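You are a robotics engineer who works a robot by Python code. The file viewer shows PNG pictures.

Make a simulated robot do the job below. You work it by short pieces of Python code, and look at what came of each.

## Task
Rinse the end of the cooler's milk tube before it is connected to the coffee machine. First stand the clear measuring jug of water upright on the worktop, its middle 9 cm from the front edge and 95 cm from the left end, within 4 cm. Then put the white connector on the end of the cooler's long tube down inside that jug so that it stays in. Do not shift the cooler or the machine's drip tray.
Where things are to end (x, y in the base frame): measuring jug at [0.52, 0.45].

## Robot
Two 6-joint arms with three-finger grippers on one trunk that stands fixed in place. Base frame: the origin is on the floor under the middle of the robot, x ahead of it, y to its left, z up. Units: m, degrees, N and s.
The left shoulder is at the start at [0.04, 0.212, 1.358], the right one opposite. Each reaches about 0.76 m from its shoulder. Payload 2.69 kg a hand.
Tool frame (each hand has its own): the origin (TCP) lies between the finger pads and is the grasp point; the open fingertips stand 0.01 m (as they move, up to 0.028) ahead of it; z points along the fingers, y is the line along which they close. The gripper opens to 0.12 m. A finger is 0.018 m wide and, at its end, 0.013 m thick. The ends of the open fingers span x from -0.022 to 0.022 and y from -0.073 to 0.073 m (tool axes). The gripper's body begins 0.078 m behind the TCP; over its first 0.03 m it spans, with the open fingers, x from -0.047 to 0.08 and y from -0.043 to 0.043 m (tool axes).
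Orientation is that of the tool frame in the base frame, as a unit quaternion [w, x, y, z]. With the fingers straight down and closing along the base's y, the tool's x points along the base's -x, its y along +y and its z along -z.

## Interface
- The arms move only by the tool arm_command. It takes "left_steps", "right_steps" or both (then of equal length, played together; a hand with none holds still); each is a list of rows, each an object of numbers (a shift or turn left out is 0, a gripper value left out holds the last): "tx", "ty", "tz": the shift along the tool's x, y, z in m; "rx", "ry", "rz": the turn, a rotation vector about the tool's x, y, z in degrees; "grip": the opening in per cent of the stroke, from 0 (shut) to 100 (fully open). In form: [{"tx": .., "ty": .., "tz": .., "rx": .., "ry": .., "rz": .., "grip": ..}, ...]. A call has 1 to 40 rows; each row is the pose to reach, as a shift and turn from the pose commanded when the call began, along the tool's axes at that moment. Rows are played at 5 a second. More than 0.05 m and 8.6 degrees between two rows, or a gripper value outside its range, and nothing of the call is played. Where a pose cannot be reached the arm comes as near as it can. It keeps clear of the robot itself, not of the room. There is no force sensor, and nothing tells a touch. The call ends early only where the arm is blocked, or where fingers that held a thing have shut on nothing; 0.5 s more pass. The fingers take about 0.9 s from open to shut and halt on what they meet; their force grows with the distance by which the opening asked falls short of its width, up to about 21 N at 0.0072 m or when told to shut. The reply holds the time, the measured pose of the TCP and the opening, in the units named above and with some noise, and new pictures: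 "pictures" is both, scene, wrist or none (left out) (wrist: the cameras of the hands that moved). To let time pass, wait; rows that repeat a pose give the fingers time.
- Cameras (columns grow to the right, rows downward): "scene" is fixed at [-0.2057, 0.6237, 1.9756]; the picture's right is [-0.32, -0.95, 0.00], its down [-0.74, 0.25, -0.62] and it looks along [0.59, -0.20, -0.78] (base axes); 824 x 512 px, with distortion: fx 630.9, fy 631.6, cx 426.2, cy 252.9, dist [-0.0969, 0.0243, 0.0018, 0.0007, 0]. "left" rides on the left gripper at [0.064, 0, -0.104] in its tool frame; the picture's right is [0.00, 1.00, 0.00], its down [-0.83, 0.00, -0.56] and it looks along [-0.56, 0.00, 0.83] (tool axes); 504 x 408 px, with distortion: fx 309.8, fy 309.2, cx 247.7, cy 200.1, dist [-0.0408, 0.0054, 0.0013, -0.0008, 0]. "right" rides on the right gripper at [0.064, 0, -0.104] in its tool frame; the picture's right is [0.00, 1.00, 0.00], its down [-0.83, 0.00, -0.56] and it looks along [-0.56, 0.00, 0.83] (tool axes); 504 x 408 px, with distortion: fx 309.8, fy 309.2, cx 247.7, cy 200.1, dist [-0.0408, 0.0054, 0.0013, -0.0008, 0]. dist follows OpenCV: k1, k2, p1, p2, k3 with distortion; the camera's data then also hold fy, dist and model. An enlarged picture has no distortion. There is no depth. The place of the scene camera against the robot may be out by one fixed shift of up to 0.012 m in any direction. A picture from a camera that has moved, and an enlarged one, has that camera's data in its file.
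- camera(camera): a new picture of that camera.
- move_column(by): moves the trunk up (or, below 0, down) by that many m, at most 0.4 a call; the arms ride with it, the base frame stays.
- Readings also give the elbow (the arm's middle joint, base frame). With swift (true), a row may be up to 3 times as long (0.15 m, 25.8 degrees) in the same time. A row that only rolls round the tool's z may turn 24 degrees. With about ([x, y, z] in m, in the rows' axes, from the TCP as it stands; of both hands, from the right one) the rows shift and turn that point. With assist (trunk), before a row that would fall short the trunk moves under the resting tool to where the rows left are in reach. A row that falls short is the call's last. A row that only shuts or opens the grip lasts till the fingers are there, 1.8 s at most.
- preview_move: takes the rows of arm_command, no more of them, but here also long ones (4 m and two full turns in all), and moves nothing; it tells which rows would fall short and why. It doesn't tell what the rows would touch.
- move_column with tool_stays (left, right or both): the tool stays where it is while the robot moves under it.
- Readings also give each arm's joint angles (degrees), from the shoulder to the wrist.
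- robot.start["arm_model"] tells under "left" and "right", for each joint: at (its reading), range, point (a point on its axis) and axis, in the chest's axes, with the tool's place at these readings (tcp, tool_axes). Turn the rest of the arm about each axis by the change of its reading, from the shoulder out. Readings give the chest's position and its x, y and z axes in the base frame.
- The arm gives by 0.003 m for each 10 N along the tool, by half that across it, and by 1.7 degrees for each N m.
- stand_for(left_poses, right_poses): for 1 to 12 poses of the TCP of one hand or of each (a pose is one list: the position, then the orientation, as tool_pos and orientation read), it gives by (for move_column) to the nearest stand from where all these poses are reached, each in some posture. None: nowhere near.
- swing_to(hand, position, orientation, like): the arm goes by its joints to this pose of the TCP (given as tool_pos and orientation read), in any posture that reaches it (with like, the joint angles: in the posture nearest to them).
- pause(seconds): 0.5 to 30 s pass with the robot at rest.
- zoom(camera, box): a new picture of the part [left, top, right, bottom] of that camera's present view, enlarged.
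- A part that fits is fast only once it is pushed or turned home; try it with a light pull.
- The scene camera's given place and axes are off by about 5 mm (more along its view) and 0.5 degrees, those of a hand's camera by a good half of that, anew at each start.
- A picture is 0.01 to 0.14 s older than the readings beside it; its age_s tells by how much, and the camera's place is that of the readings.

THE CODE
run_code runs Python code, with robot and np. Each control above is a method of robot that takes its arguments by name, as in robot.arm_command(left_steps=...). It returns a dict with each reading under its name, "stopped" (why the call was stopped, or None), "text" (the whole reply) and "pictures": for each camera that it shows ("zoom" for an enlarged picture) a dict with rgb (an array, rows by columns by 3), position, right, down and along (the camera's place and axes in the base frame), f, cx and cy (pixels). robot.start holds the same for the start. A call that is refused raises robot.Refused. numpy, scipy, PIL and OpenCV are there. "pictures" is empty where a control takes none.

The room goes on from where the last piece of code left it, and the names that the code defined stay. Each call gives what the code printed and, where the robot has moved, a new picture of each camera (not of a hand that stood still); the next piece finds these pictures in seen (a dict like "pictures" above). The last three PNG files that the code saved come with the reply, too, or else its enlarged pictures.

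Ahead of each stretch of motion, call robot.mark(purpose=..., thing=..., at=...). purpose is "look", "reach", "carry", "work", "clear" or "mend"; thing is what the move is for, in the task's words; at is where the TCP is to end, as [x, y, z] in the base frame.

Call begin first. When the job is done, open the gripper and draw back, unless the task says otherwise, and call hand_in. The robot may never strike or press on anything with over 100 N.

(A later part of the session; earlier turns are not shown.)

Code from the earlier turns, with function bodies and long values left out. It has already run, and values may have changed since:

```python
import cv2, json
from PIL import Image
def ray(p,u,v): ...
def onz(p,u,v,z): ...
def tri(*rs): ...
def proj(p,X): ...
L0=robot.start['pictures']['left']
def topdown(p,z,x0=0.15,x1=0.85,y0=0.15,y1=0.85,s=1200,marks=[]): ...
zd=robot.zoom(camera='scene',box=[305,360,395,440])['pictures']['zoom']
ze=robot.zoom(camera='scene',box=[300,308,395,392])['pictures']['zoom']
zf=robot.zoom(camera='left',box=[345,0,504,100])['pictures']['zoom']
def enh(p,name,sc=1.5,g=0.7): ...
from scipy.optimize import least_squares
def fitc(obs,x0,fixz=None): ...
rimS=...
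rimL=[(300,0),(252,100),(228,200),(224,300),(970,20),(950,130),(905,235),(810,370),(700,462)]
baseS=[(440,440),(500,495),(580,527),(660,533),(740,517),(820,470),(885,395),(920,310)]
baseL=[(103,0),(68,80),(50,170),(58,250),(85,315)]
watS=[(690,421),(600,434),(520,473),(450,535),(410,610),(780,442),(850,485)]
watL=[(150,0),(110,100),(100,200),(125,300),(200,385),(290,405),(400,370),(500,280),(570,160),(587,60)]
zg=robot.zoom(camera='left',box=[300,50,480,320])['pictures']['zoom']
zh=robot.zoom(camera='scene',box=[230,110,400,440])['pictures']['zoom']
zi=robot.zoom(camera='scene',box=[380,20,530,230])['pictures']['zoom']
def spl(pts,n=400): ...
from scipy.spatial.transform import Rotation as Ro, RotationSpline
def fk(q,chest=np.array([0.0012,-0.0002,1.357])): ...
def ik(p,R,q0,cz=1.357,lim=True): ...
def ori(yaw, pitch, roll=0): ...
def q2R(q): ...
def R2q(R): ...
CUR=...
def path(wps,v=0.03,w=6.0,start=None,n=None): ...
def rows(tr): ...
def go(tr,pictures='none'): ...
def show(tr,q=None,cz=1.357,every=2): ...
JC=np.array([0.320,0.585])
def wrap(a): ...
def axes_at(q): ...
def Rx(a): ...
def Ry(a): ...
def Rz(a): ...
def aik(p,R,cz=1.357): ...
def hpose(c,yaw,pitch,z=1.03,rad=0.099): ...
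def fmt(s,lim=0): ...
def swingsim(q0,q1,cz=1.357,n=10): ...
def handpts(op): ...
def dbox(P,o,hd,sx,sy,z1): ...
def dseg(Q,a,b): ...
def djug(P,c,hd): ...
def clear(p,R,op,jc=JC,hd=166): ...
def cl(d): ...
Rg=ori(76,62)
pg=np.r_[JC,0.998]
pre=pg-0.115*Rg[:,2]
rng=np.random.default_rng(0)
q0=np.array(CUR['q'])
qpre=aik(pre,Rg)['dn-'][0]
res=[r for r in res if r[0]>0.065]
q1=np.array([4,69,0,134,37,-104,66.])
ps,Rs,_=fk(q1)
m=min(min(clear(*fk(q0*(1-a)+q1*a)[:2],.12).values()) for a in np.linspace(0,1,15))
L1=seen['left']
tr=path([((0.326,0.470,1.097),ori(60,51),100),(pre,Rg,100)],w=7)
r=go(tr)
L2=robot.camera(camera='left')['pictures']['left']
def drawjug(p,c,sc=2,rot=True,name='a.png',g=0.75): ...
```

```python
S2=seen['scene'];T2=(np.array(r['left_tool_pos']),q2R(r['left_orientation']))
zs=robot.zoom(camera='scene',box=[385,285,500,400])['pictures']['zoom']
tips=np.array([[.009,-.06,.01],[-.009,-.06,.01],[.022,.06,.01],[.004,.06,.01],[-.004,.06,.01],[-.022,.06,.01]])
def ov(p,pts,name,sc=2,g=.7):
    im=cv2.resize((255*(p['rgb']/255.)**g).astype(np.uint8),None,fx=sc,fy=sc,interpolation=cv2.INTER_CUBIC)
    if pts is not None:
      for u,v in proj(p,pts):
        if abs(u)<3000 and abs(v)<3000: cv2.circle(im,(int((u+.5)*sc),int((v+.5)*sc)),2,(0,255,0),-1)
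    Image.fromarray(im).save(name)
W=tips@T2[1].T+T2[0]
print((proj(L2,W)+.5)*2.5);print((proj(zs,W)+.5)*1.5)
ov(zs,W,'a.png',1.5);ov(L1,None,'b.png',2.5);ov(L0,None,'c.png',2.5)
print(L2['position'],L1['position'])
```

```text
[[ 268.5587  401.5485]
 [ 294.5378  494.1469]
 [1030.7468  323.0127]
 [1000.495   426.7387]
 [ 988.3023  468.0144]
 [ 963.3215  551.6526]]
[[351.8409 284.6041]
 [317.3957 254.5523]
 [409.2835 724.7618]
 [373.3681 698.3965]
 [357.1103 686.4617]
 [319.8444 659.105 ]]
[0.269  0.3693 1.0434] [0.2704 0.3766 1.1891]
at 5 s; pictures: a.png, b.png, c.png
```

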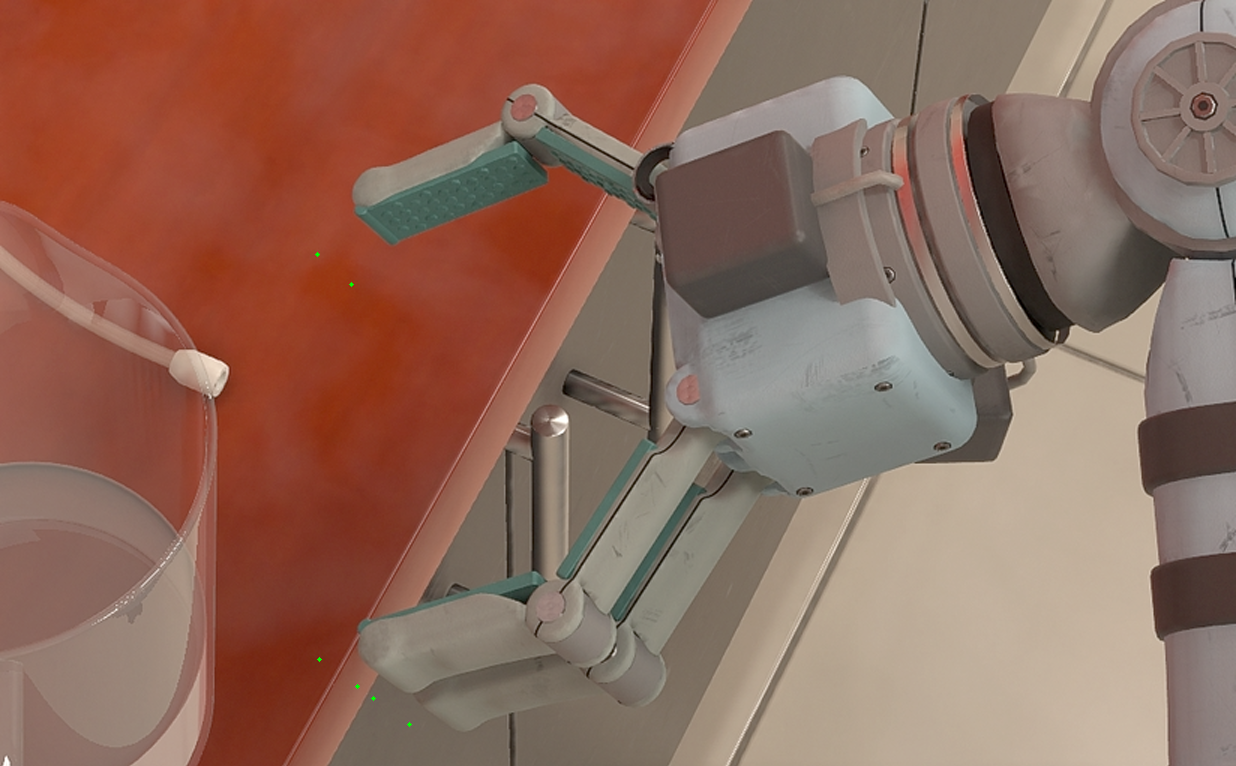

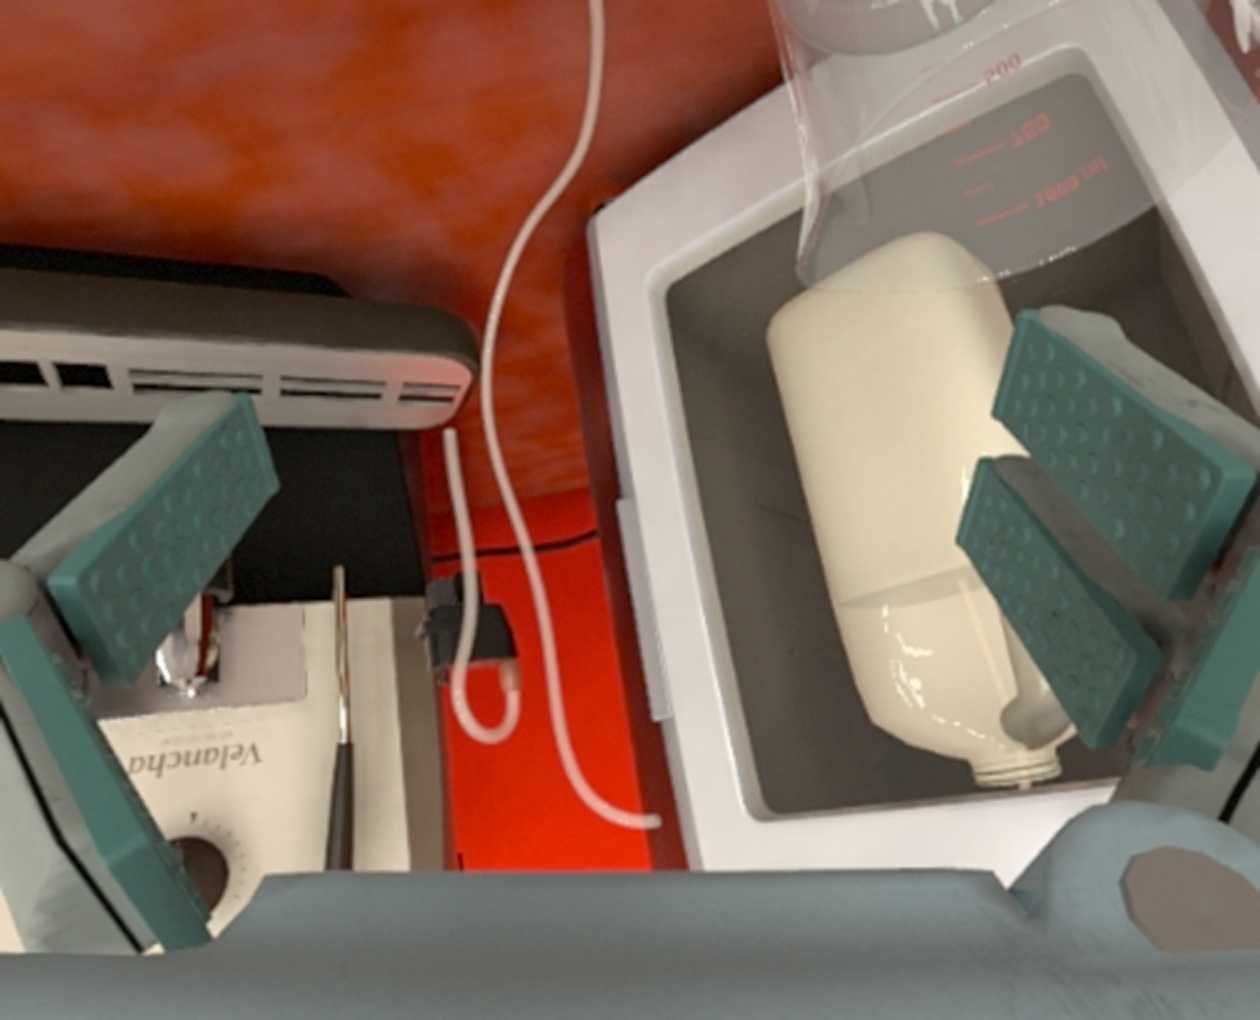

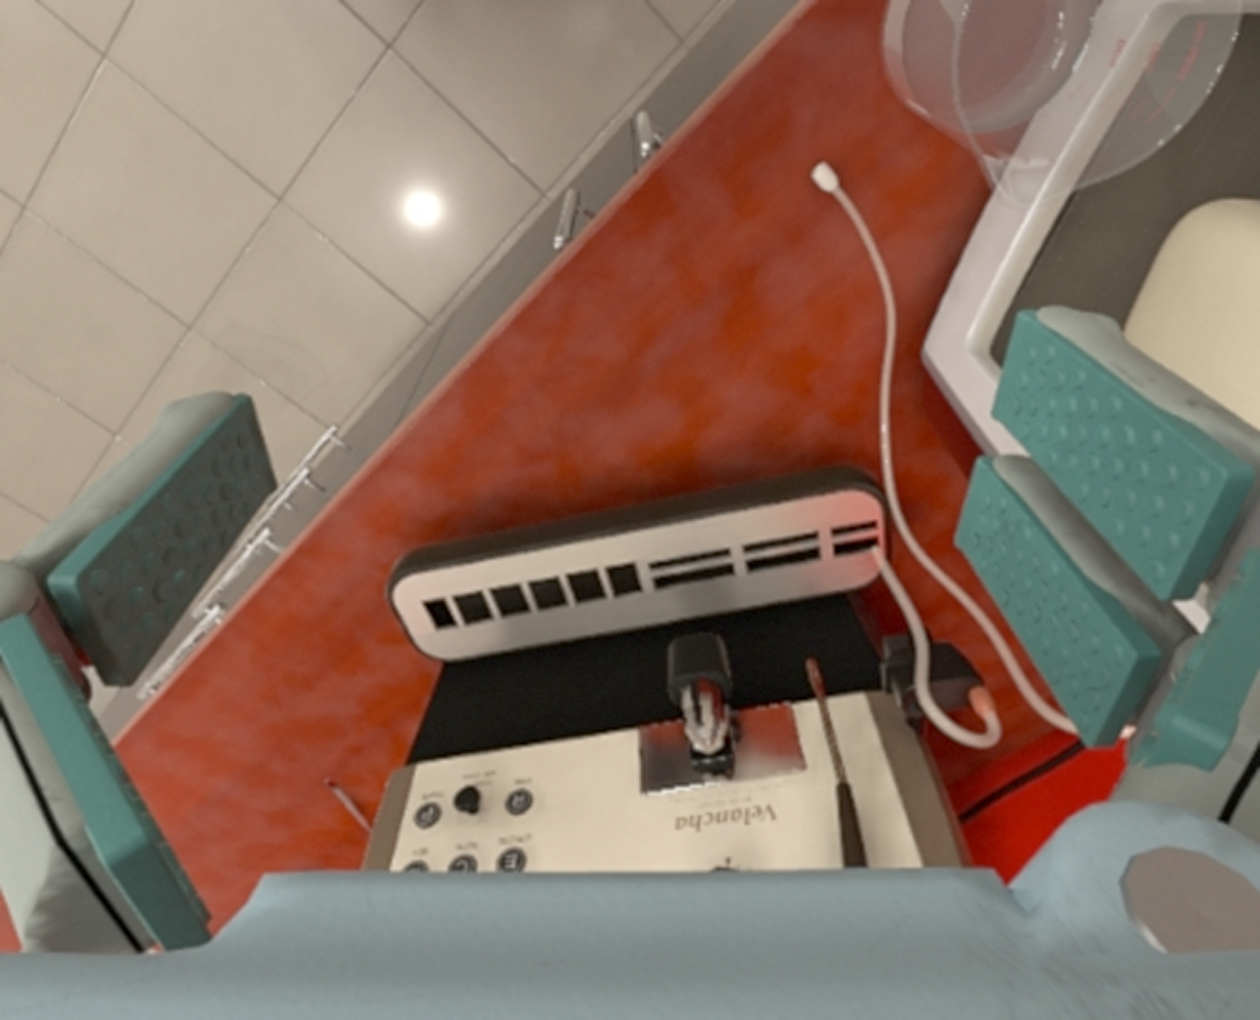

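```python
def corr(p,x):
    B=np.stack([p['right'],p['down'],p['along']],1);B2=B@Ro.from_rotvec(np.radians(x[3:])).as_matrix()
    q=dict(p);q.update(position=np.array(p['position'])+B@x[:3],right=B2[:,0],down=B2[:,1],along=B2[:,2]);return q
def isS(p): return p['position'][2]>1.9
def C(p,X=None):
    X=CAL if X is None else X
    return corr(p,X[:6] if isS(p) else X[6:12])
def o(p,u,v,sc): return (p,np.array([(u+.5)/sc-.5,(v+.5)/sc-.5]),sc)
PT=dict(wand=[o(L0,811,659,2.5),o(L1,339,566,2.5),o(zh,820,226,1.8)],
 wandb=[o(L0,844,783,2.5),o(L1,344,743,2.5),o(zh,805,130,1.8)],
 pl1=[o(L0,793,704,2.5),o(L1,304,604,2.5),o(zh,833,184,1.8)],
 pl2=[o(L0,805,769,2.5),o(L1,306,697,2.5),o(zh,822,134,1.8)],
 stt=[o(L0,874,550,2.5),o(L1,450,430,2.5),o(zh,771,345,1.8)],
 w1=[o(L0,990,352,2.5),o(L1,667,290,2.5),o(L2,196,256,2.5)],
 w2=[o(zf,815,95,2),o(L1,1085,73,2.5),o(L2,686,252,2.5)],
 w3=[o(L1,768,812,2.5),o(L2,224,854,2.5)],
 m1=[o(zf,708,374,2),o(L1,975,224,2.5),o(L2,557,385,2.5)],
 m2=[o(zf,784,279,2),o(L1,1028,208,2.5),o(L2,604,385,2.5)],
 m3=[o(zf,609,248,2),o(L1,978,86,2.5),o(L2,600,233,2.5)],
 spout=[o(zf,385,593,2),o(L1,798,275,2.5),o(L2,373,457,2.5),o(ze,610,63,1.5)],
 conn=[o(zg,460,72,2),o(ze,912,299,1.5)],
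 anch=[o(L1,660,821,2.5),o(L0,1130,732,2.5)])
KN=[(W[i],o(L2,*uv,2.5)) for i,uv in enumerate([(250,393),(279,487),(1020,310),(992,415),(978,459),(956,542)])]
KN+=[(W[0],o(zs,393,245,1.5)),(W[1],o(zs,356,214,1.5)),(W[5],o(zs,360,622,1.5))]
W0=tips@q2R(robot.start['left_orientation']).T+robot.start['left_tool_pos']
KN+=[(W0[0],o(zi,760,620,1.5)),(W0[1],o(zi,743,592,1.5))]
names=list(PT)
X0=np.r_[np.zeros(12),np.concatenate([tri(*[ray(p,*uv) for p,uv,_ in PT[n]])[0] for n in names])]
def resid(X):
    r=[X[:3]/.009,X[3:6]/.5,X[6:9]/.003,X[9:12]/.3]
    for i,n in enumerate(names):
        for p,uv,sc in PT[n]: r.append((proj(C(p,X),X[12+3*i:15+3*i])[0]-uv)*sc/2.5)
    for w,(p,uv,sc) in KN: r.append((proj(C(p,X),w)[0]-uv)*sc/3.5)
    return np.concatenate(r)
s=least_squares(resid,X0,loss='soft_l1',x_scale='jac');CAL=s.x[:12];print(CAL,np.abs(s.fun).max(),np.sqrt((s.fun**2).mean()))
for i,n in enumerate(names): print(n,s.x[12+3*i:15+3*i])
print('rim',fitc([(C(ze),1.5,rimS),(C(zf),2,rimL),(C(L1),2.5,[(1010,275),(1070,257),(1130,228)])],[.33,.58,1.06,.055]))
print('base',fitc([(C(zd),1.5,baseS),(C(zf),2,baseL)],[.33,.58,.92,.05]))
print('water',fitc([(C(ze),1.5,watS),(C(zd),1.5,[(620,440),(720,425),(810,378),(875,305),(500,418)]),(C(zf),2,watL),(C(L2),2.5,[(610,16),(610,160),(432,95),(790,95),(500,35),(720,35)])],[.33,.58,.96,.05]))
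# side view: intersect with vertical plane through jug centre
def onplane(p,u,v,X,n):
    o_,d=ray(p,u,v);return o_+d*((X-o_)@n)/(d@n)
```

```text
[-0.0039  0.0058  0.0033 -0.2257 -0.3309  0.3744  0.0037  0.0012  0.0014
 -0.0177 -0.6212  0.3606] 11.010357826149265 1.4698825137397549
wand [0.6667 0.5127 1.074 ]
wandb [0.6684 0.5124 1.1646]
pl1 [0.688  0.4988 1.0901]
pl2 [0.6896 0.4992 1.1383]
stt [0.6343 0.5669 1.0019]
w1 [0.4999 0.6228 0.9784]
w2 [0.3188 0.6802 0.9777]
w3 [0.5023 0.6209 1.2215]
m1 [0.3624 0.6448 1.0302]
m2 [0.3465 0.6528 1.0306]
m3 [0.3454 0.6491 0.9757]
spout [0.3961 0.577  1.0537]
conn [0.4087 0.523  0.9145]
anch [0.5599 0.6014 1.2197]
rim (array([0.3252, 0.596 , 1.0553, 0.0599]), np.float64(0.0023465565492513177))
base (array([0.3254, 0.5963, 0.9141, 0.051 ]), np.float64(0.0008201775191135768))
water (array([0.3262, 0.5963, 0.9522, 0.0508]), np.float64(0.0031237507125932013))
at 5 s; pictures: none, as the robot has not moved
```

```python
def report(X):
    for i,n in enumerate(names): print(n,X[12+3*i:15+3*i],[((proj(C(p,X),X[12+3*i:15+3*i])[0]-uv)*sc).round(1).tolist() for p,uv,sc in PT[n]])
    print([((proj(C(p,X),w)[0]-uv)*sc).round(1).tolist() for w,(p,uv,sc) in KN])
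report(s.x)
```

```text
wand [0.6667 0.5127 1.074 ] [[-1.1, 1.9], [3.1, -0.9], [1.8, -0.2]]
wandb [0.6684 0.5124 1.1646] [[-2.1, 2.4], [5.0, -0.9], [1.5, 0.4]]
pl1 [0.688  0.4988 1.0901] [[-4.4, -0.1], [0.5, 0.8], [-2.2, 1.1]]
pl2 [0.6896 0.4992 1.1383] [[-1.6, 0.6], [1.4, -0.2], [0.2, 0.2]]
stt [0.6343 0.5669 1.0019] [[-0.2, -0.1], [1.2, -1.0], [0.6, -2.5]]
w1 [0.4999 0.6228 0.9784] [[-0.8, 0.7], [1.5, -0.3], [-0.3, 0.1]]
w2 [0.3188 0.6802 0.9777] [[-0.1, 1.3], [2.6, -2.1], [-0.3, 0.7]]
w3 [0.5023 0.6209 1.2215] [[-1.3, 0.3], [1.2, -0.1]]
m1 [0.3624 0.6448 1.0302] [[-0.2, -0.3], [3.3, 0.5], [-3.7, -0.7]]
m2 [0.3465 0.6528 1.0306] [[0.1, 0.3], [2.4, -1.9], [-3.6, 0.5]]
m3 [0.3454 0.6491 0.9757] [[0.0, 1.0], [2.3, -3.0], [-1.1, 0.8]]
spout [0.3961 0.577  1.0537] [[-27.5, -2.0], [5.1, 8.1], [-0.1, -1.4], [-2.1, -1.1]]
conn [0.4087 0.523  0.9145] [[-0.9, -0.9], [-0.4, -0.2]]
anch [0.5599 0.6014 1.2197] [[-19.7, 0.3], [2.7, -1.2]]
[[0.9, 2.2], [0.3, 1.6], [-0.2, -1.4], [-0.9, 0.0], [1.6, -1.7], [-0.1, 0.9], [0.1, 2.5], [2.5, 3.3], [4.9, -1.1], [-1.1, 1.4], [-1.2, -0.8]]
at 5 s; pictures: none, as the robot has not moved
```

```python
PT['spout']=PT['spout'][2:];del PT['anch'];names=list(PT)
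X0=np.r_[CAL,np.concatenate([tri(*[ray(C(p),*uv) for p,uv,_ in PT[n]])[0] for n in names])]
s=least_squares(resid,X0,loss='soft_l1',x_scale='jac');CAL=s.x[:12];print(CAL,np.abs(s.fun).max(),np.sqrt((s.fun**2).mean()));report(s.x)
print('rim',fitc([(C(ze),1.5,rimS),(C(zf),2,rimL),(C(L1),2.5,[(1010,275),(1070,257),(1130,228)])],[.33,.58,1.06,.055]))
print('base',fitc([(C(zd),1.5,baseS),(C(zf),2,baseL)],[.33,.58,.92,.05]))
JC=np.array([0.3255,0.5965]);n=np.array([np.cos(np.radians(76)),np.sin(np.radians(76)),0]);l=np.array([-n[1],n[0],0]);X=np.r_[JC,1]
for nm,(u,v) in dict(L0=(427,10),R0=(794,10),L1=(422,100),R1=(800,100),L2=(417,200),R2=(805,200),L3=(413,300),R3=(811,300),Rtop=(819,455),hin=(906,120),hout=(958,120),hin2=(912,330),hend=(932,53),hbar=(850,400),hbar2=(850,432)).items():
    o_,d=ray(C(L2),u/2.5-.3,v/2.5-.3);t=((X-o_)[:2]@d[:2])/(d[:2]@d[:2]);P=o_+t*d;P2=onplane(C(L2),u/2.5-.3,v/2.5-.3,X,n)
    print(nm,'tangent r %.4f z %.3f | plane lat %.4f z %.3f'%(np.linalg.norm((P-X)[:2]),P[2],(P2-X)@l,P2[2]))
print('edge',[onz(C(zd),a[0]/1.5,a[1]/1.5,.909) for a in [(805,766),(1236,5)]])
ZT=0.909
Image.fromarray(topdown(C(S2),ZT,marks=[(0.52,0.45,0.05),(0.52,0.45,0.003),(*JC,.051)])).save('t1.png')
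Image.fromarray(topdown(C(L0),ZT,marks=[(0.52,0.45,0.05),(0.52,0.45,0.003),(*JC,.051)])).save('t2.png')
Image.fromarray(topdown(C(L1),ZT,marks=[(0.52,0.45,0.05),(0.52,0.45,0.003),(*JC,.051)])).save('t3.png')
```

```text
[ 0.0002  0.0074  0.0047 -0.1435 -0.5636  0.1666  0.003   0.0013  0.0014
  0.0384 -0.3295  0.5256] 1.9039757743417738 0.6086355113735314
wand [0.6675 0.5144 1.0729] [[-1.4, 1.6], [2.9, -0.8], [1.3, -0.2]]
wandb [0.6691 0.5137 1.1638] [[-2.0, 1.7], [4.8, -0.8], [1.3, -0.0]]
pl1 [0.6891 0.5005 1.089 ] [[-4.3, -0.3], [0.3, 1.0], [-2.7, 1.1]]
pl2 [0.6906 0.5007 1.1373] [[-1.4, 0.2], [1.2, -0.0], [-0.1, -0.1]]
stt [0.6343 0.5687 1.0013] [[-0.8, -0.8], [1.0, -0.5], [-0.1, -2.3]]
w1 [0.5004 0.6254 0.9773] [[-1.4, 0.7], [1.5, 0.2], [-0.0, -0.2]]
w2 [0.3184 0.6837 0.9766] [[-0.2, 0.8], [2.2, -0.8], [-0.3, 0.2]]
w3 [0.5036 0.6233 1.2218] [[-0.6, 0.1], [0.6, -0.1]]
m1 [0.3622 0.6475 1.0296] [[-0.4, -0.4], [3.6, 1.3], [-3.2, -1.2]]
m2 [0.3463 0.6555 1.0301] [[-0.0, 0.1], [2.4, -0.9], [-3.2, 0.1]]
m3 [0.3452 0.6522 0.9747] [[-0.1, 0.9], [2.4, -1.6], [-0.7, 0.4]]
spout [0.3951 0.5767 1.0537] [[0.3, -0.2], [0.0, -0.2]]
conn [0.4071 0.5235 0.9174] [[-2.9, -2.4], [-1.0, -0.5]]
[[0.4, 3.2], [-0.1, 2.8], [-0.3, -2.0], [-0.9, -0.6], [1.5, -2.4], [-0.1, 0.2], [-0.4, 2.3], [1.9, 2.9], [1.5, -1.4], [-0.8, 1.0], [-0.7, -1.2]]
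rim (array([0.324 , 0.5965, 1.0562, 0.0599]), np.float64(0.0030939189217068647))
base (array([0.3233, 0.5967, 0.918 , 0.0507]), np.float64(0.0016596205281730128))
L0 tangent r 0.0515 z 0.930 | plane lat -0.0530 z 0.924
R0 tangent r 0.0521 z 0.931 | plane lat 0.0533 z 0.925
L1 tangent r 0.0535 z 0.955 | plane lat -0.0551 z 0.950
R1 tangent r 0.0537 z 0.956 | plane lat 0.0550 z 0.951
L2 tangent r 0.0555 z 0.982 | plane lat -0.0573 z 0.978
R2 tangent r 0.0551 z 0.983 | plane lat 0.0565 z 0.980
L3 tangent r 0.0574 z 1.010 | plane lat -0.0594 z 1.007
R3 tangent r 0.0569 z 1.011 | plane lat 0.0585 z 1.009
Rtop tangent r 0.0595 z 1.054 | plane lat 0.0613 z 1.055
hin tangent r 0.0811 z 0.967 | plane lat 0.0861 z 0.957
hout tangent r 0.0934 z 0.971 | plane lat 0.1015 z 0.957
hin2 tangent r 0.0833 z 1.021 | plane lat 0.0888 z 1.018
hend tangent r 0.0872 z 0.952 | plane lat 0.0936 z 0.938
hbar tangent r 0.0676 z 1.039 | plane lat 0.0704 z 1.038
hbar2 tangent r 0.0678 z 1.048 | plane lat 0.0706 z 1.048
edge [array([0.2249, 0.5942, 0.909 ]), array([0.3492, 0.4706, 0.909 ])]
at 5 s; pictures: t1.png, t2.png, t3.png
```

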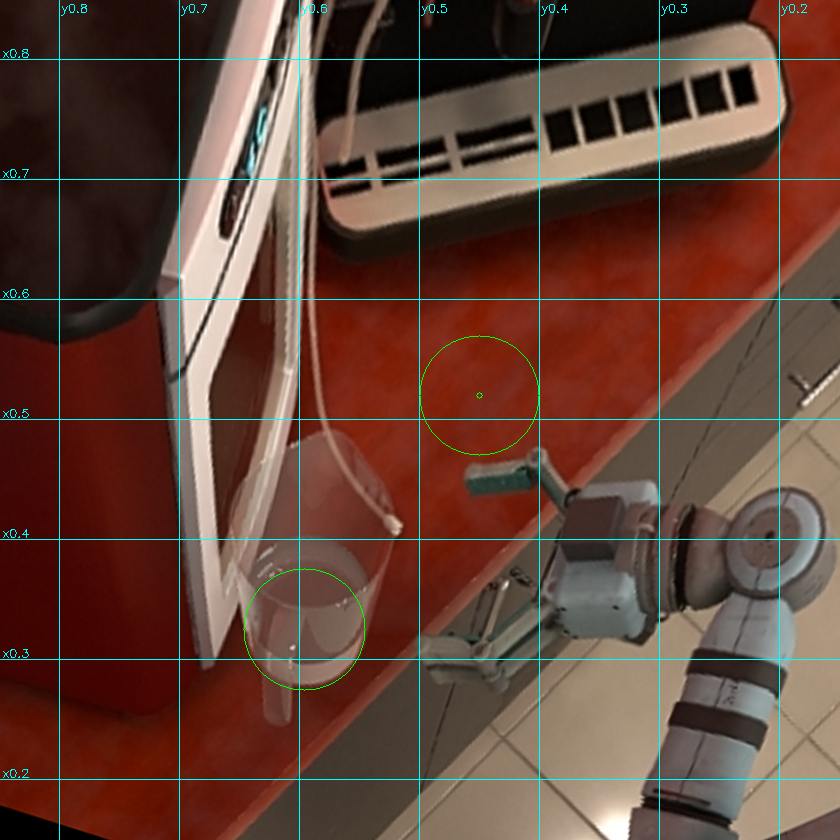

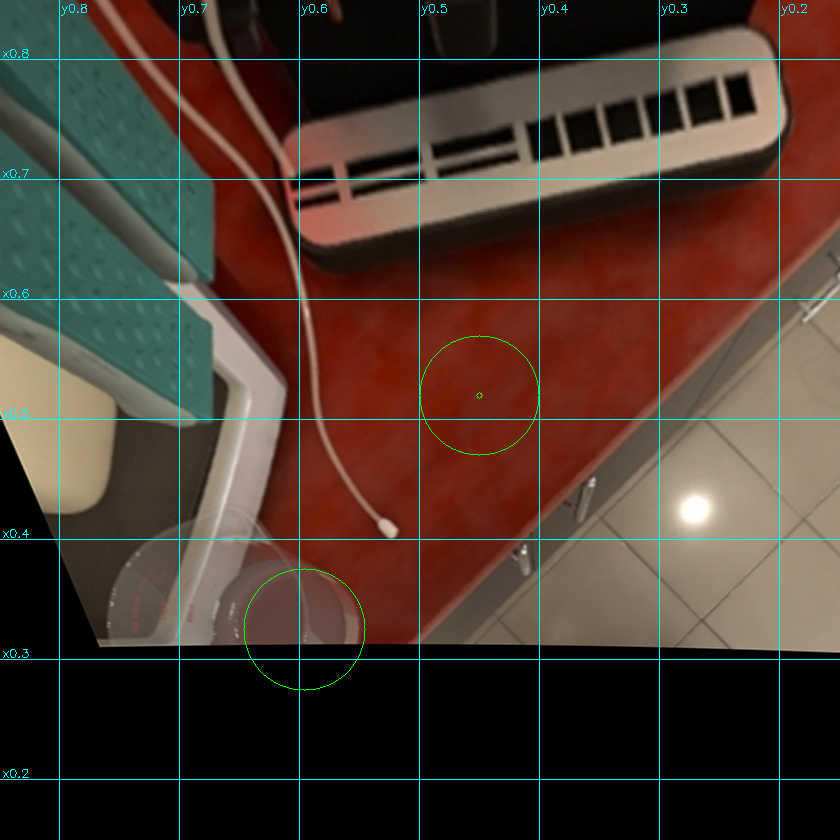

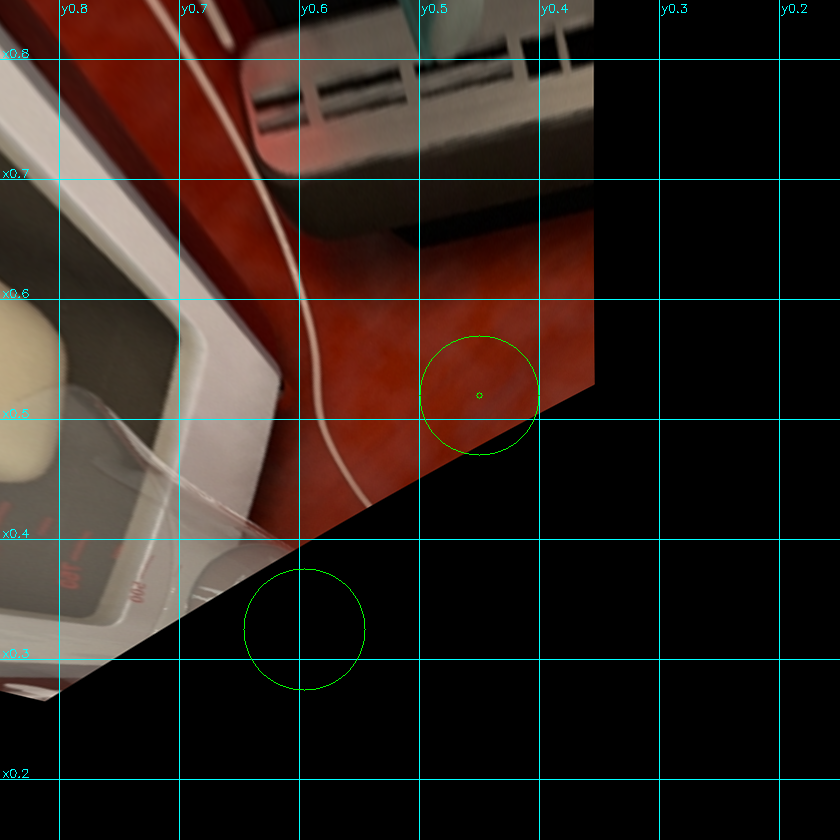

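```python
def djug(P,c,hd):
    Q=P[:,:2]-c;rz=np.stack([np.linalg.norm(Q,axis=1),P[:,2]],1)
    d=dseg(rz,(0.0497,.909),(.0588,1.054)).min()-0.001
    h=np.radians(hd);u=Q@[np.cos(h),np.sin(h)];v=np.maximum(abs(Q@[-np.sin(h),np.cos(h)])-.006,0);uz=np.stack([u,P[:,2]],1)
    dh=np.hypot(np.minimum(dseg(uz,(.058,1.043),(.093,1.041)),dseg(uz,(.095,1.04),(.094,.945))),v).min()-.006
    return d,dh
def clear(p,R,op,jc=None,hd=166):
    jc=JC if jc is None else jc
    P=handpts(op)@R.T+p
    j,h=djug(P,jc,hd)
    return dict(cool=dbox(P,np.array([.286,.677]),-17.7,.252,.3,1.335),jug=j,hnd=h,top=dbox(P,np.array([0,.818]),-45,2,.7,ZT),tray=dbox(P,np.array([.605,.595]),-78,.38,.3,.96),mach=dbox(P,np.array([.645,.56]),-78,.34,.4,1.30))
CZ=1.357-0.075
JT=np.array([0.518,0.437])
Rg=ori(75,59);pg=np.r_[JC,0.962]
st=(CUR['p']-[0,0,.075],CUR['R'],100)
n75=np.array([np.cos(np.radians(75)),np.sin(np.radians(75)),0])
wp=[(pg-0.06*n75+[0,0,.004],Rg,100),(pg,Rg,100)]
for p,R,g in path(wp,v=.02,start=st): print(p,fmt(aik(p,R,CZ))[:45],cl(clear(p,R,.12)))
for yaw in (85,90,94): print(yaw,fmt(aik(np.r_[JT,.962],ori(yaw,59),CZ)))
for yaw in (25,35):
  for pitch in (20,30,40):
    R=ori(yaw,pitch);p=np.array([0.476,0.574,0.921])-0.027*R[:,2]
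    print(yaw,pitch,fmt(aik(p,R,CZ))[:45],cl(clear(p,R,.03,JT,181)))
```

```text
[0.2965 0.4902 0.9759] dn- [-11, 30, 124, -33, -101, 74] m13 | dn+ [ cool 0.157 jug 0.054 hnd 0.081 top 0.054 tray 0.252 mach 0.283
[0.2997 0.5015 0.9729] dn- [-11, 33, 122, -28, -101, 77] m14 | dn+ [ cool 0.146 jug 0.044 hnd 0.069 top 0.051 tray 0.246 mach 0.278
[0.3041 0.5172 0.9694] dn- [-11, 38, 120, -23, -99, 81] m15 | dn+ [- cool 0.130 jug 0.031 hnd 0.053 top 0.047 tray 0.239 mach 0.270
[0.3084 0.533  0.9667] dn- [-11, 42, 117, -18, -97, 83] m17 | dn+ [- cool 0.113 jug 0.020 hnd 0.037 top 0.037 tray 0.231 mach 0.264
[0.3128 0.5489 0.9649] dn- [-11, 44, 114, -16, -95, 85] m20 cool 0.097 jug 0.012 hnd 0.024 top 0.032 tray 0.224 mach 0.258
[0.3171 0.5648 0.9634] dn- [-11, 47, 111, -13, -92, 87] m22 cool 0.080 jug 0.006 hnd 0.015 top 0.030 tray 0.216 mach 0.253
[0.3214 0.5809 0.9624] dn- [-10, 49, 108, -11, -89, 88] m25 cool 0.064 jug -0.000 hnd 0.014 top 0.029 tray 0.210 mach 0.249
[0.3245 0.5926 0.962 ] dn- [-10, 50, 105, -10, -87, 88] m27 cool 0.052 jug 0.000 hnd 0.014 top 0.029 tray 0.206 mach 0.247
[0.3255 0.5965 0.962 ] dn- [-9, 51, 104, -9, -86, 88] m28 cool 0.048 jug 0.000 hnd 0.011 top 0.029 tray 0.205 mach 0.246
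85 dn- [43, 5, 50, -55, -85, 83] m27 | dn+ [43, 5, 50, 125, 85, -97] m27
90 dn- [49, 4, 38, -56, -86, 90] m27 | dn+ [49, 4, 38, 124, 86, -90] m27
94 dn- [58, 4, 21, -57, -84, 100] m19 | dn+ [58, 4, 21, 123, 84, -80] m19
25 20 dn- [38, 45, 53, 35, -79, -1] m35 cool 0.003 jug 0.039 hnd 0.050 top 0.005 tray 0.116 mach 0.145
25 30 dn- [23, 50, 69, 41, -69, 9] m46 | dn+ [23, 5 cool 0.006 jug 0.039 hnd 0.049 top 0.001 tray 0.116 mach 0.150
25 40 dn- [10, 53, 78, 40, -55, 19] m60 | dn+ [10,  cool 0.008 jug 0.041 hnd 0.049 top -0.002 tray 0.117 mach 0.151
35 20 dn- [38, 44, 55, 30, -81, 11] m34 | dn+ [38,  cool 0.006 jug 0.034 hnd 0.037 top 0.005 tray 0.111 mach 0.139
35 30 dn- [24, 47, 71, 32, -73, 22] m42 | dn+ [24,  cool 0.008 jug 0.034 hnd 0.029 top 0.001 tray 0.112 mach 0.146
35 40 dn- [13, 49, 81, 28, -62, 32] m53 | dn+ [13,  cool 0.009 jug 0.034 hnd 0.030 top -0.002 tray 0.113 mach 0.147
at 5 s; pictures: none, as the robot has not moved
```

```python
import itertools
def wire(p,T,boxes,name,sc=1.5):
    im=cv2.resize((255*(p['rgb']/255.)**.7).astype(np.uint8),None,fx=sc,fy=sc,interpolation=cv2.INTER_CUBIC)
    for b in boxes:
        V=np.array(list(itertools.product(*b)));uv=(proj(C(p),V@T[1].T+T[0])+.5)*sc
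        for i in range(8):
            for k in (1,2,4):
                if not i&k: cv2.line(im,tuple(int(a) for a in uv[i]),tuple(int(a) for a in uv[i|k]),(0,255,0),1)
    Image.fromarray(im).save(name)
boxes=[((-.033,.033),(-.038,.038),(-.14,-.085)),((-.047,-.033),(-.018,.018),(-.125,-.092)),((.052,.08),(-.014,.014),(-.128,-.096))]
T0=(np.array(robot.start['left_tool_pos']),q2R(robot.start['left_orientation']))
TR=(np.array(r['right_tool_pos']),q2R(r['right_orientation']))
zr=robot.zoom(camera='scene',box=[655,40,765,145])['pictures']['zoom']
wire(zs,T2,boxes,'a.png');wire(zi,T0,boxes,'b.png');wire(zr,TR,boxes,'c.png')
```

```text
at 5 s; pictures: a.png, b.png, c.png
```

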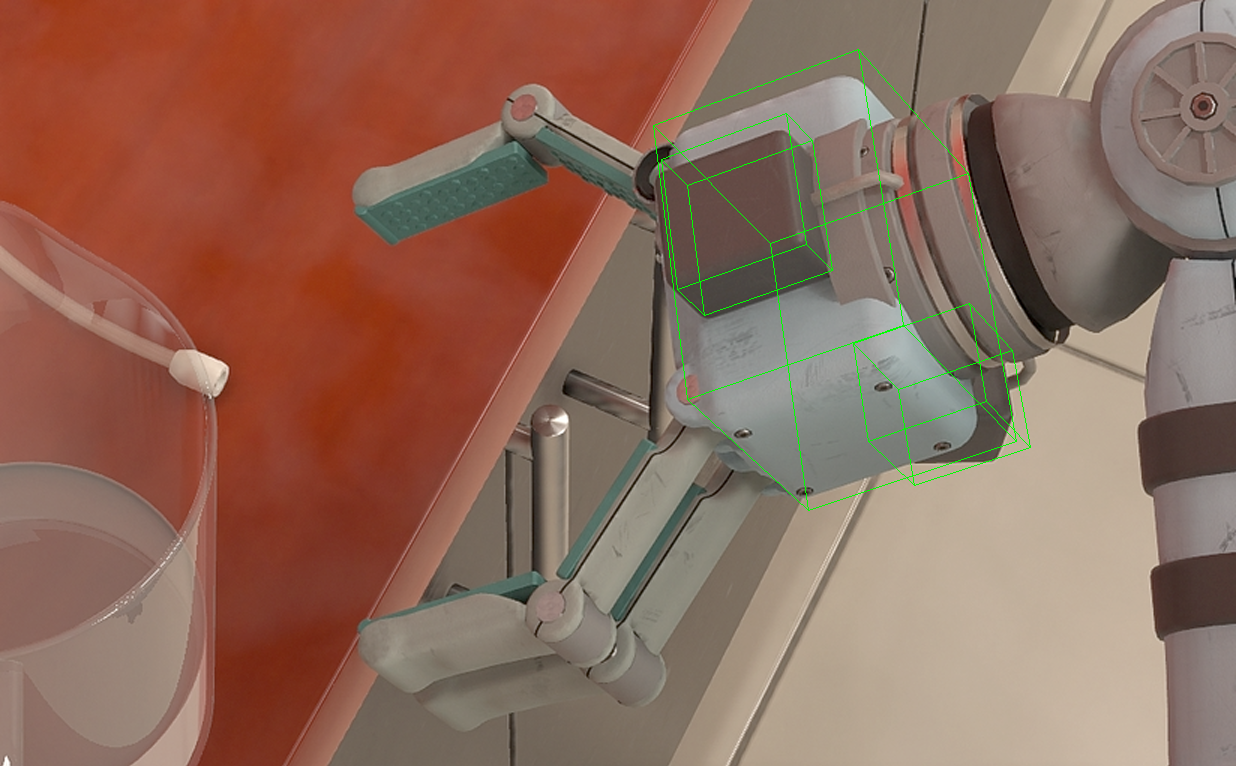

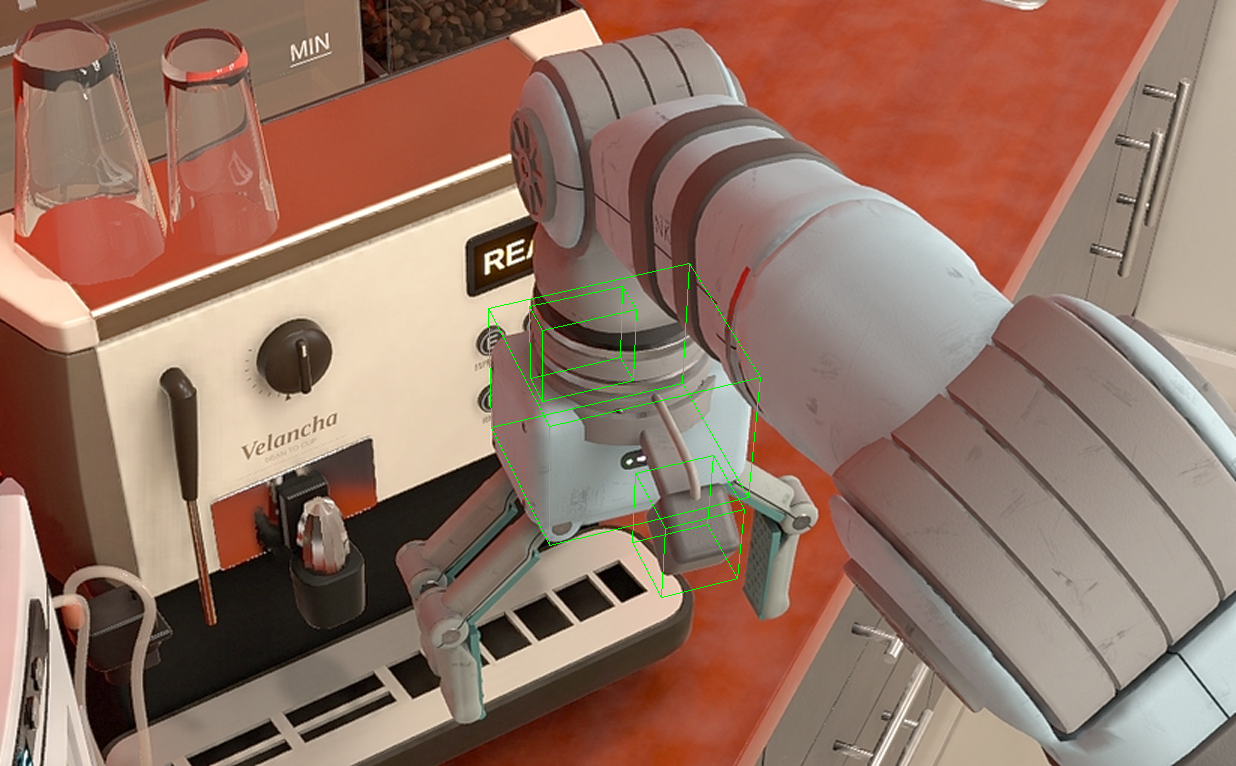

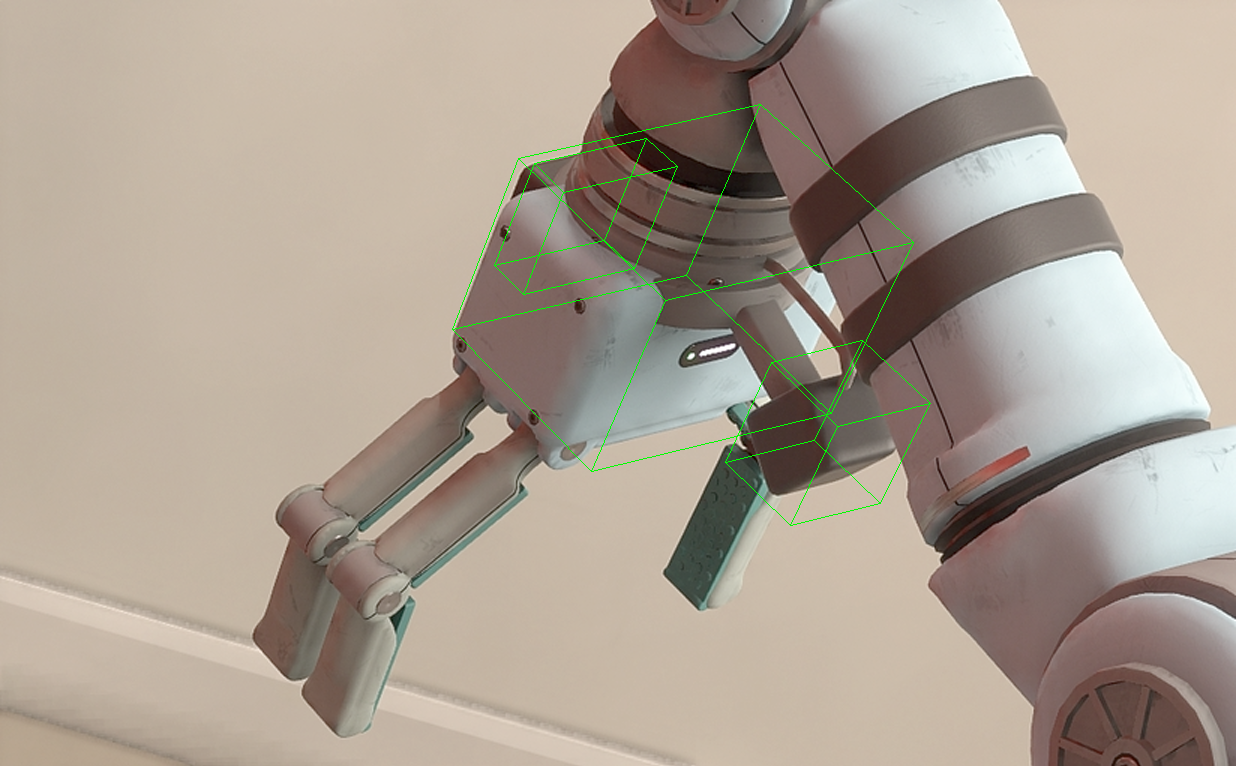

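```python
def handpts(op):
    h=op/2;tip=0.028-0.018*(op/0.12)**2
    P=[]
    for s,w in((1,.022),(-1,.009)):
        for x in(-w,0,w):
            for z in np.linspace(tip,tip-0.042,5):
                P+= [(x,s*h,z),(x,s*(h+0.013),z)]
            P+=[(x,s*(h+0.018),tip-0.042)]
            for a in (.33,.66): P+=[(x,s*((h+0.018)*(1-a)+0.04*a),(tip-0.042)*(1-a)-0.082*a)]
    for b in [((-.033,.033),(-.04,.04),(-.137,-.082)),((-.047,-.033),(-.018,.018),(-.125,-.092)),((.052,.08),(-.014,.014),(-.128,-.1))]:
        P+=list(itertools.product(*[np.linspace(*a,5 if a[1]-a[0]>.04 else 3) for a in b]))
    for z in(-.15,-.175,-.2,-.225,-.255):
        for a in range(0,360,30): P.append((.037*np.cos(np.radians(a)),.04*np.sin(np.radians(a)),z))
    return np.array(P)
CZ=1.357-0.08
Rg=ori(75,71);pg=np.r_[JC,0.968]-0.001*n75
wp=[(pg-0.055*n75,Rg,100),(pg,Rg,100)]
for p,R,g in path(wp,v=.018,start=(CUR['p']-[0,0,.08],CUR['R'],100)): print(p,fmt(aik(p,R,CZ))[:45],cl(clear(p,R,.12)))
print(fmt(aik(np.r_[JT,.968],ori(87,71),CZ)),cl(clear(np.r_[JT,.968],ori(87,71),.12,JT,178)))
robot.mark(purpose='reach',thing='measuring jug',at=[float(x) for x in pg])
r=robot.move_column(by=-0.08);print(r['text'])
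CUR['p']=CUR['p']-[0,0,.08]
```

```text
[0.2963 0.4895 0.9717] dn- [-11, 28, 124, -35, -100, 74] m14 | dn+ [ cool 0.158 jug 0.055 hnd 0.082 top 0.050 tray 0.253 mach 0.284
[0.2989 0.4987 0.9707] dn- [-11, 29, 121, -36, -98, 76] m17 | dn+ [- cool 0.149 jug 0.048 hnd 0.073 top 0.049 tray 0.249 mach 0.280
[0.3028 0.5126 0.9694] dn- [-12, 30, 118, -38, -94, 78] m20 | dn+ [- cool 0.135 jug 0.037 hnd 0.060 top 0.048 tray 0.242 mach 0.274
[0.3067 0.5267 0.9684] dn- [-12, 32, 115, -38, -92, 81] m23 | dn+ [- cool 0.121 jug 0.026 hnd 0.046 top 0.039 tray 0.236 mach 0.268
[0.3106 0.5409 0.968 ] dn- [-12, 34, 112, -37, -90, 83] m25 | dn+ [- cool 0.106 jug 0.017 hnd 0.034 top 0.035 tray 0.229 mach 0.262
[0.3144 0.555  0.968 ] dn- [-11, 37, 110, -35, -89, 84] m26 | dn+ [- cool 0.092 jug 0.010 hnd 0.022 top 0.035 tray 0.222 mach 0.257
[0.3183 0.5692 0.968 ] dn- [-11, 39, 108, -32, -87, 86] m27 | dn+ [- cool 0.077 jug 0.006 hnd 0.016 top 0.035 tray 0.216 mach 0.253
[0.322  0.5832 0.968 ] dn- [-10, 41, 105, -30, -86, 87] m29 | dn+ [- cool 0.063 jug 0.005 hnd 0.015 top 0.035 tray 0.211 mach 0.250
[0.3244 0.5924 0.968 ] dn- [-10, 43, 103, -29, -84, 88] m30 | dn+ [- cool 0.053 jug 0.004 hnd 0.015 top 0.032 tray 0.207 mach 0.248
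[0.3252 0.5955 0.968 ] dn- [-10, 43, 103, -29, -84, 88] m31 | dn+ [- cool 0.050 jug 0.004 hnd 0.015 top 0.029 tray 0.207 mach 0.248
dn- [47, 2, 36, -70, -83, 95] m24 | dn+ [47, 2, 36, 110, 83, -85] m24 cool 0.157 jug 0.004 hnd 0.015 top 0.016 tray 0.045 mach 0.076
clock: 6.5
left_tool_pos: [0.2957, 0.4873, 0.9721]
left_orientation: [0.406, -0.529, 0.674, 0.317]
left_opening: 0.12
left_joint angles: [-10.3, 28.1, 0.0, 124.0, -34.6, -101.1, 73.5]
left_elbow: [0.0229, 0.3499, 1.0185]
right_tool_pos: [0.5517, -0.2119, 1.0564]
right_orientation: [-0.001, 0.0, 1.0, 0.0]
right_opening: 0.12
right_joint angles: [69.7, 0.0, 0.0, 45.3, 0.0, -115.0, 0.0]
right_elbow: [0.3265, -0.2125, 1.2039]
trunk travel left (down, up): [-0.404, 0.093]
chest position: [0.0006, 0.0001, 1.2774]
chest axes: [[1.0, 0.0, -0.0002], [0.0, 1.0, -0.0002], [0.0002, 0.0002, 1.0]]
at 7 s; pictures: scene, right, left
```

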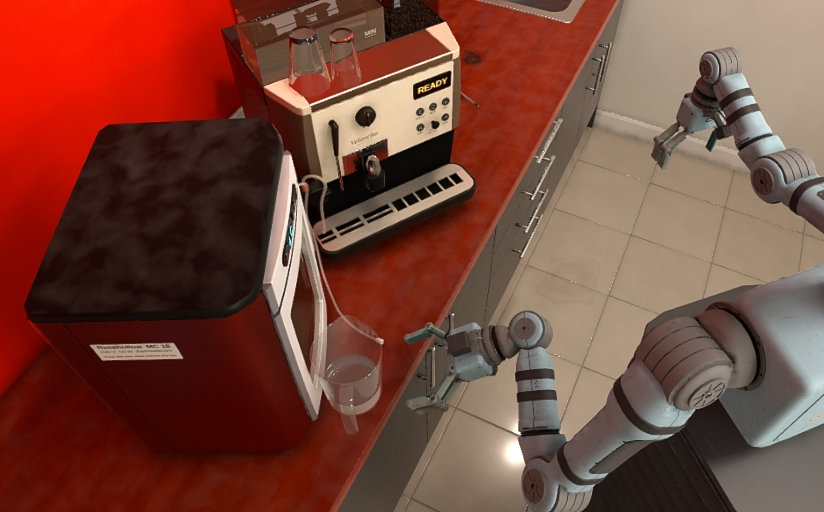

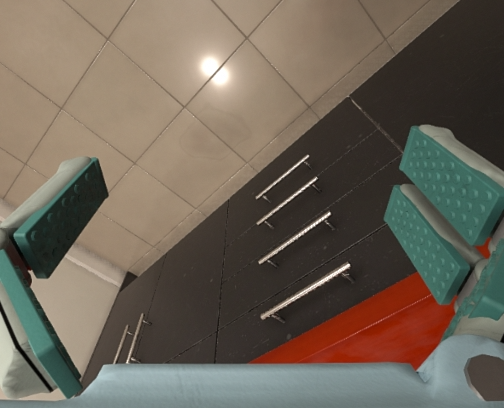

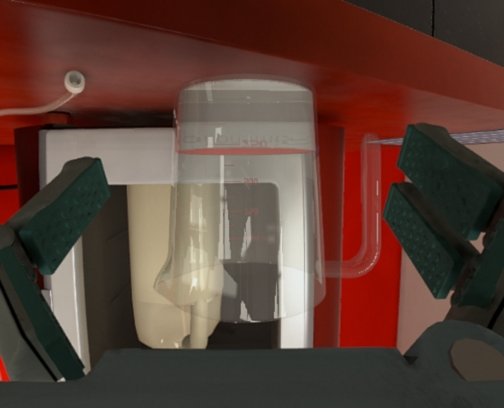

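```python
L3=seen['left']
a=np.linspace(0,2*np.pi,60)
def jugpts(c): return np.concatenate([np.stack([c[0]+rr*np.cos(a),c[1]+rr*np.sin(a),0*a+z],1) for z,rr in((ZT+.003,.0503),(.951,.051),(1.054,.0597))])
z4=robot.zoom(camera='left',box=[0,50,120,140])['pictures']['zoom']
ov(C(L3),jugpts(JC),'a.png',2.5);ov(z4,None,'b.png',2)
```

```text
at 7 s; pictures: a.png, b.png
```

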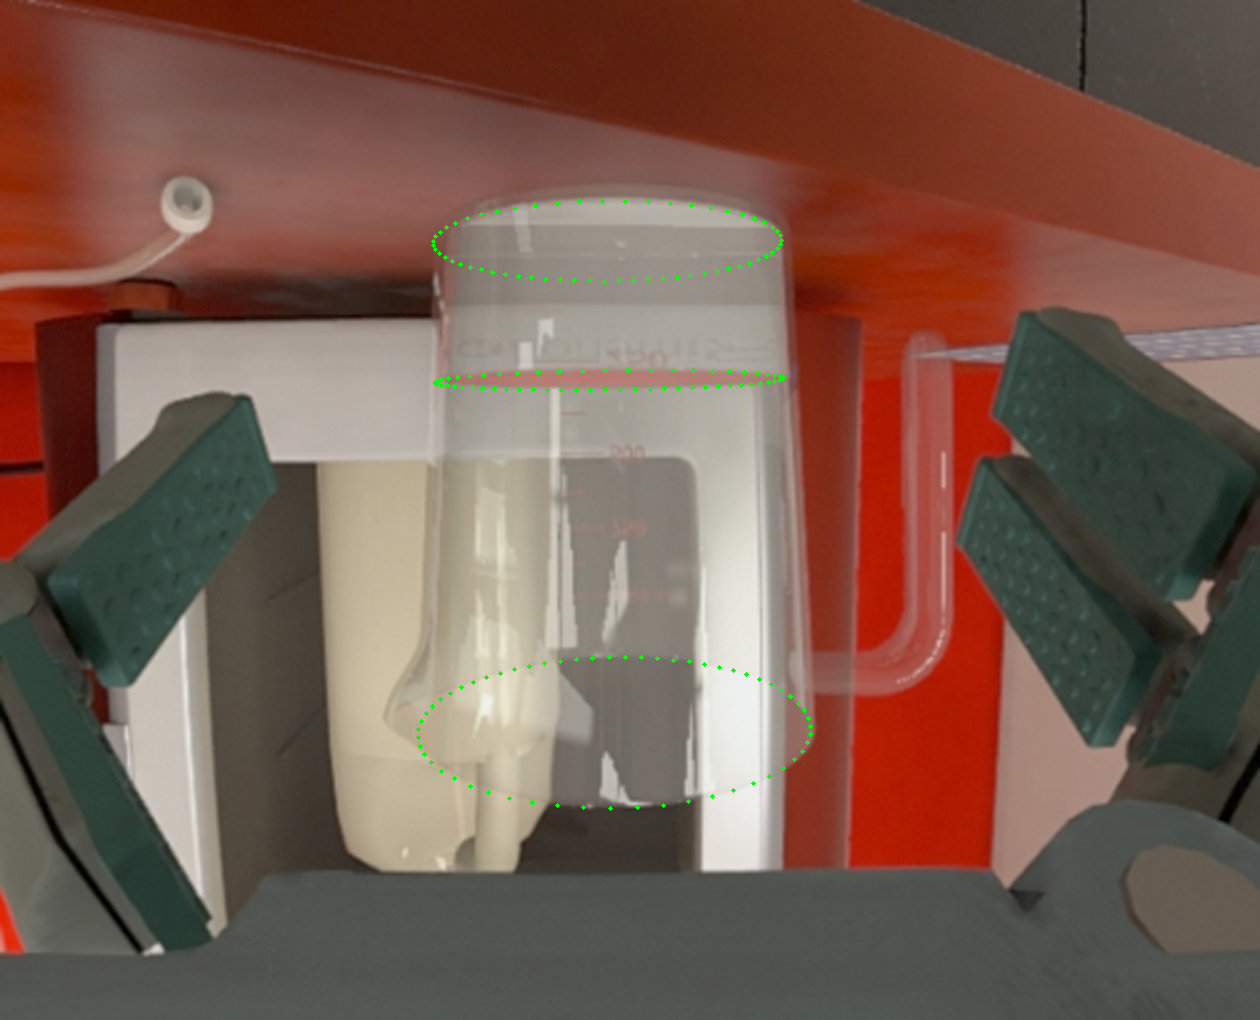

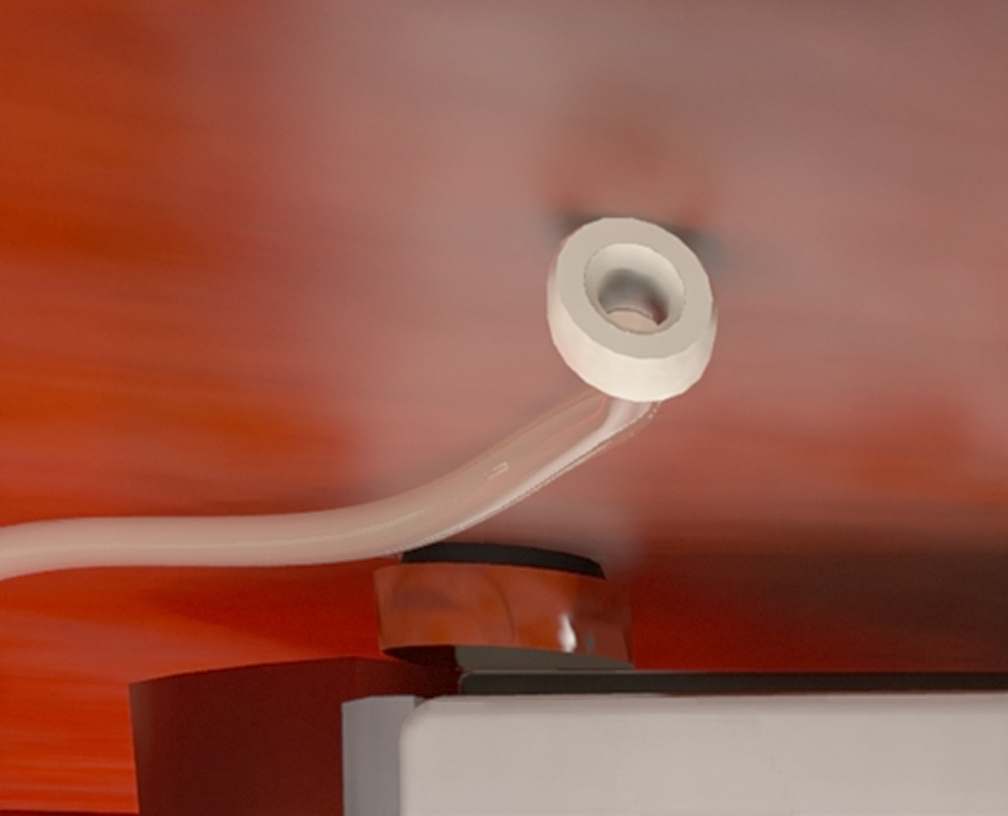

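```python
l75=np.array([-n75[1],n75[0],0])
JC=JC+0.0007*l75[:2]
pg=np.r_[JC,0.968]+0.0003*l75
tr=path([(pg-0.055*n75,Rg,100),(pg,Rg,100)],v=.018)
r=go(tr)
zz=robot.zoom(camera='scene',box=[300,300,450,450])
```

```text
stopped None pos [0.3248, 0.5986, 0.9682] err [0.0003 0.0018 0.0002] rot err [-0.1207 -0.1176 -0.069 ] open 0.12 q [-9.4, 43.4, 0.0, 102.3, -28.2, -83.6, 88.3] chest [0.0006, 0.0001, 1.2776]
at 9 s; pictures: scene, left, 028_zoom.png
```

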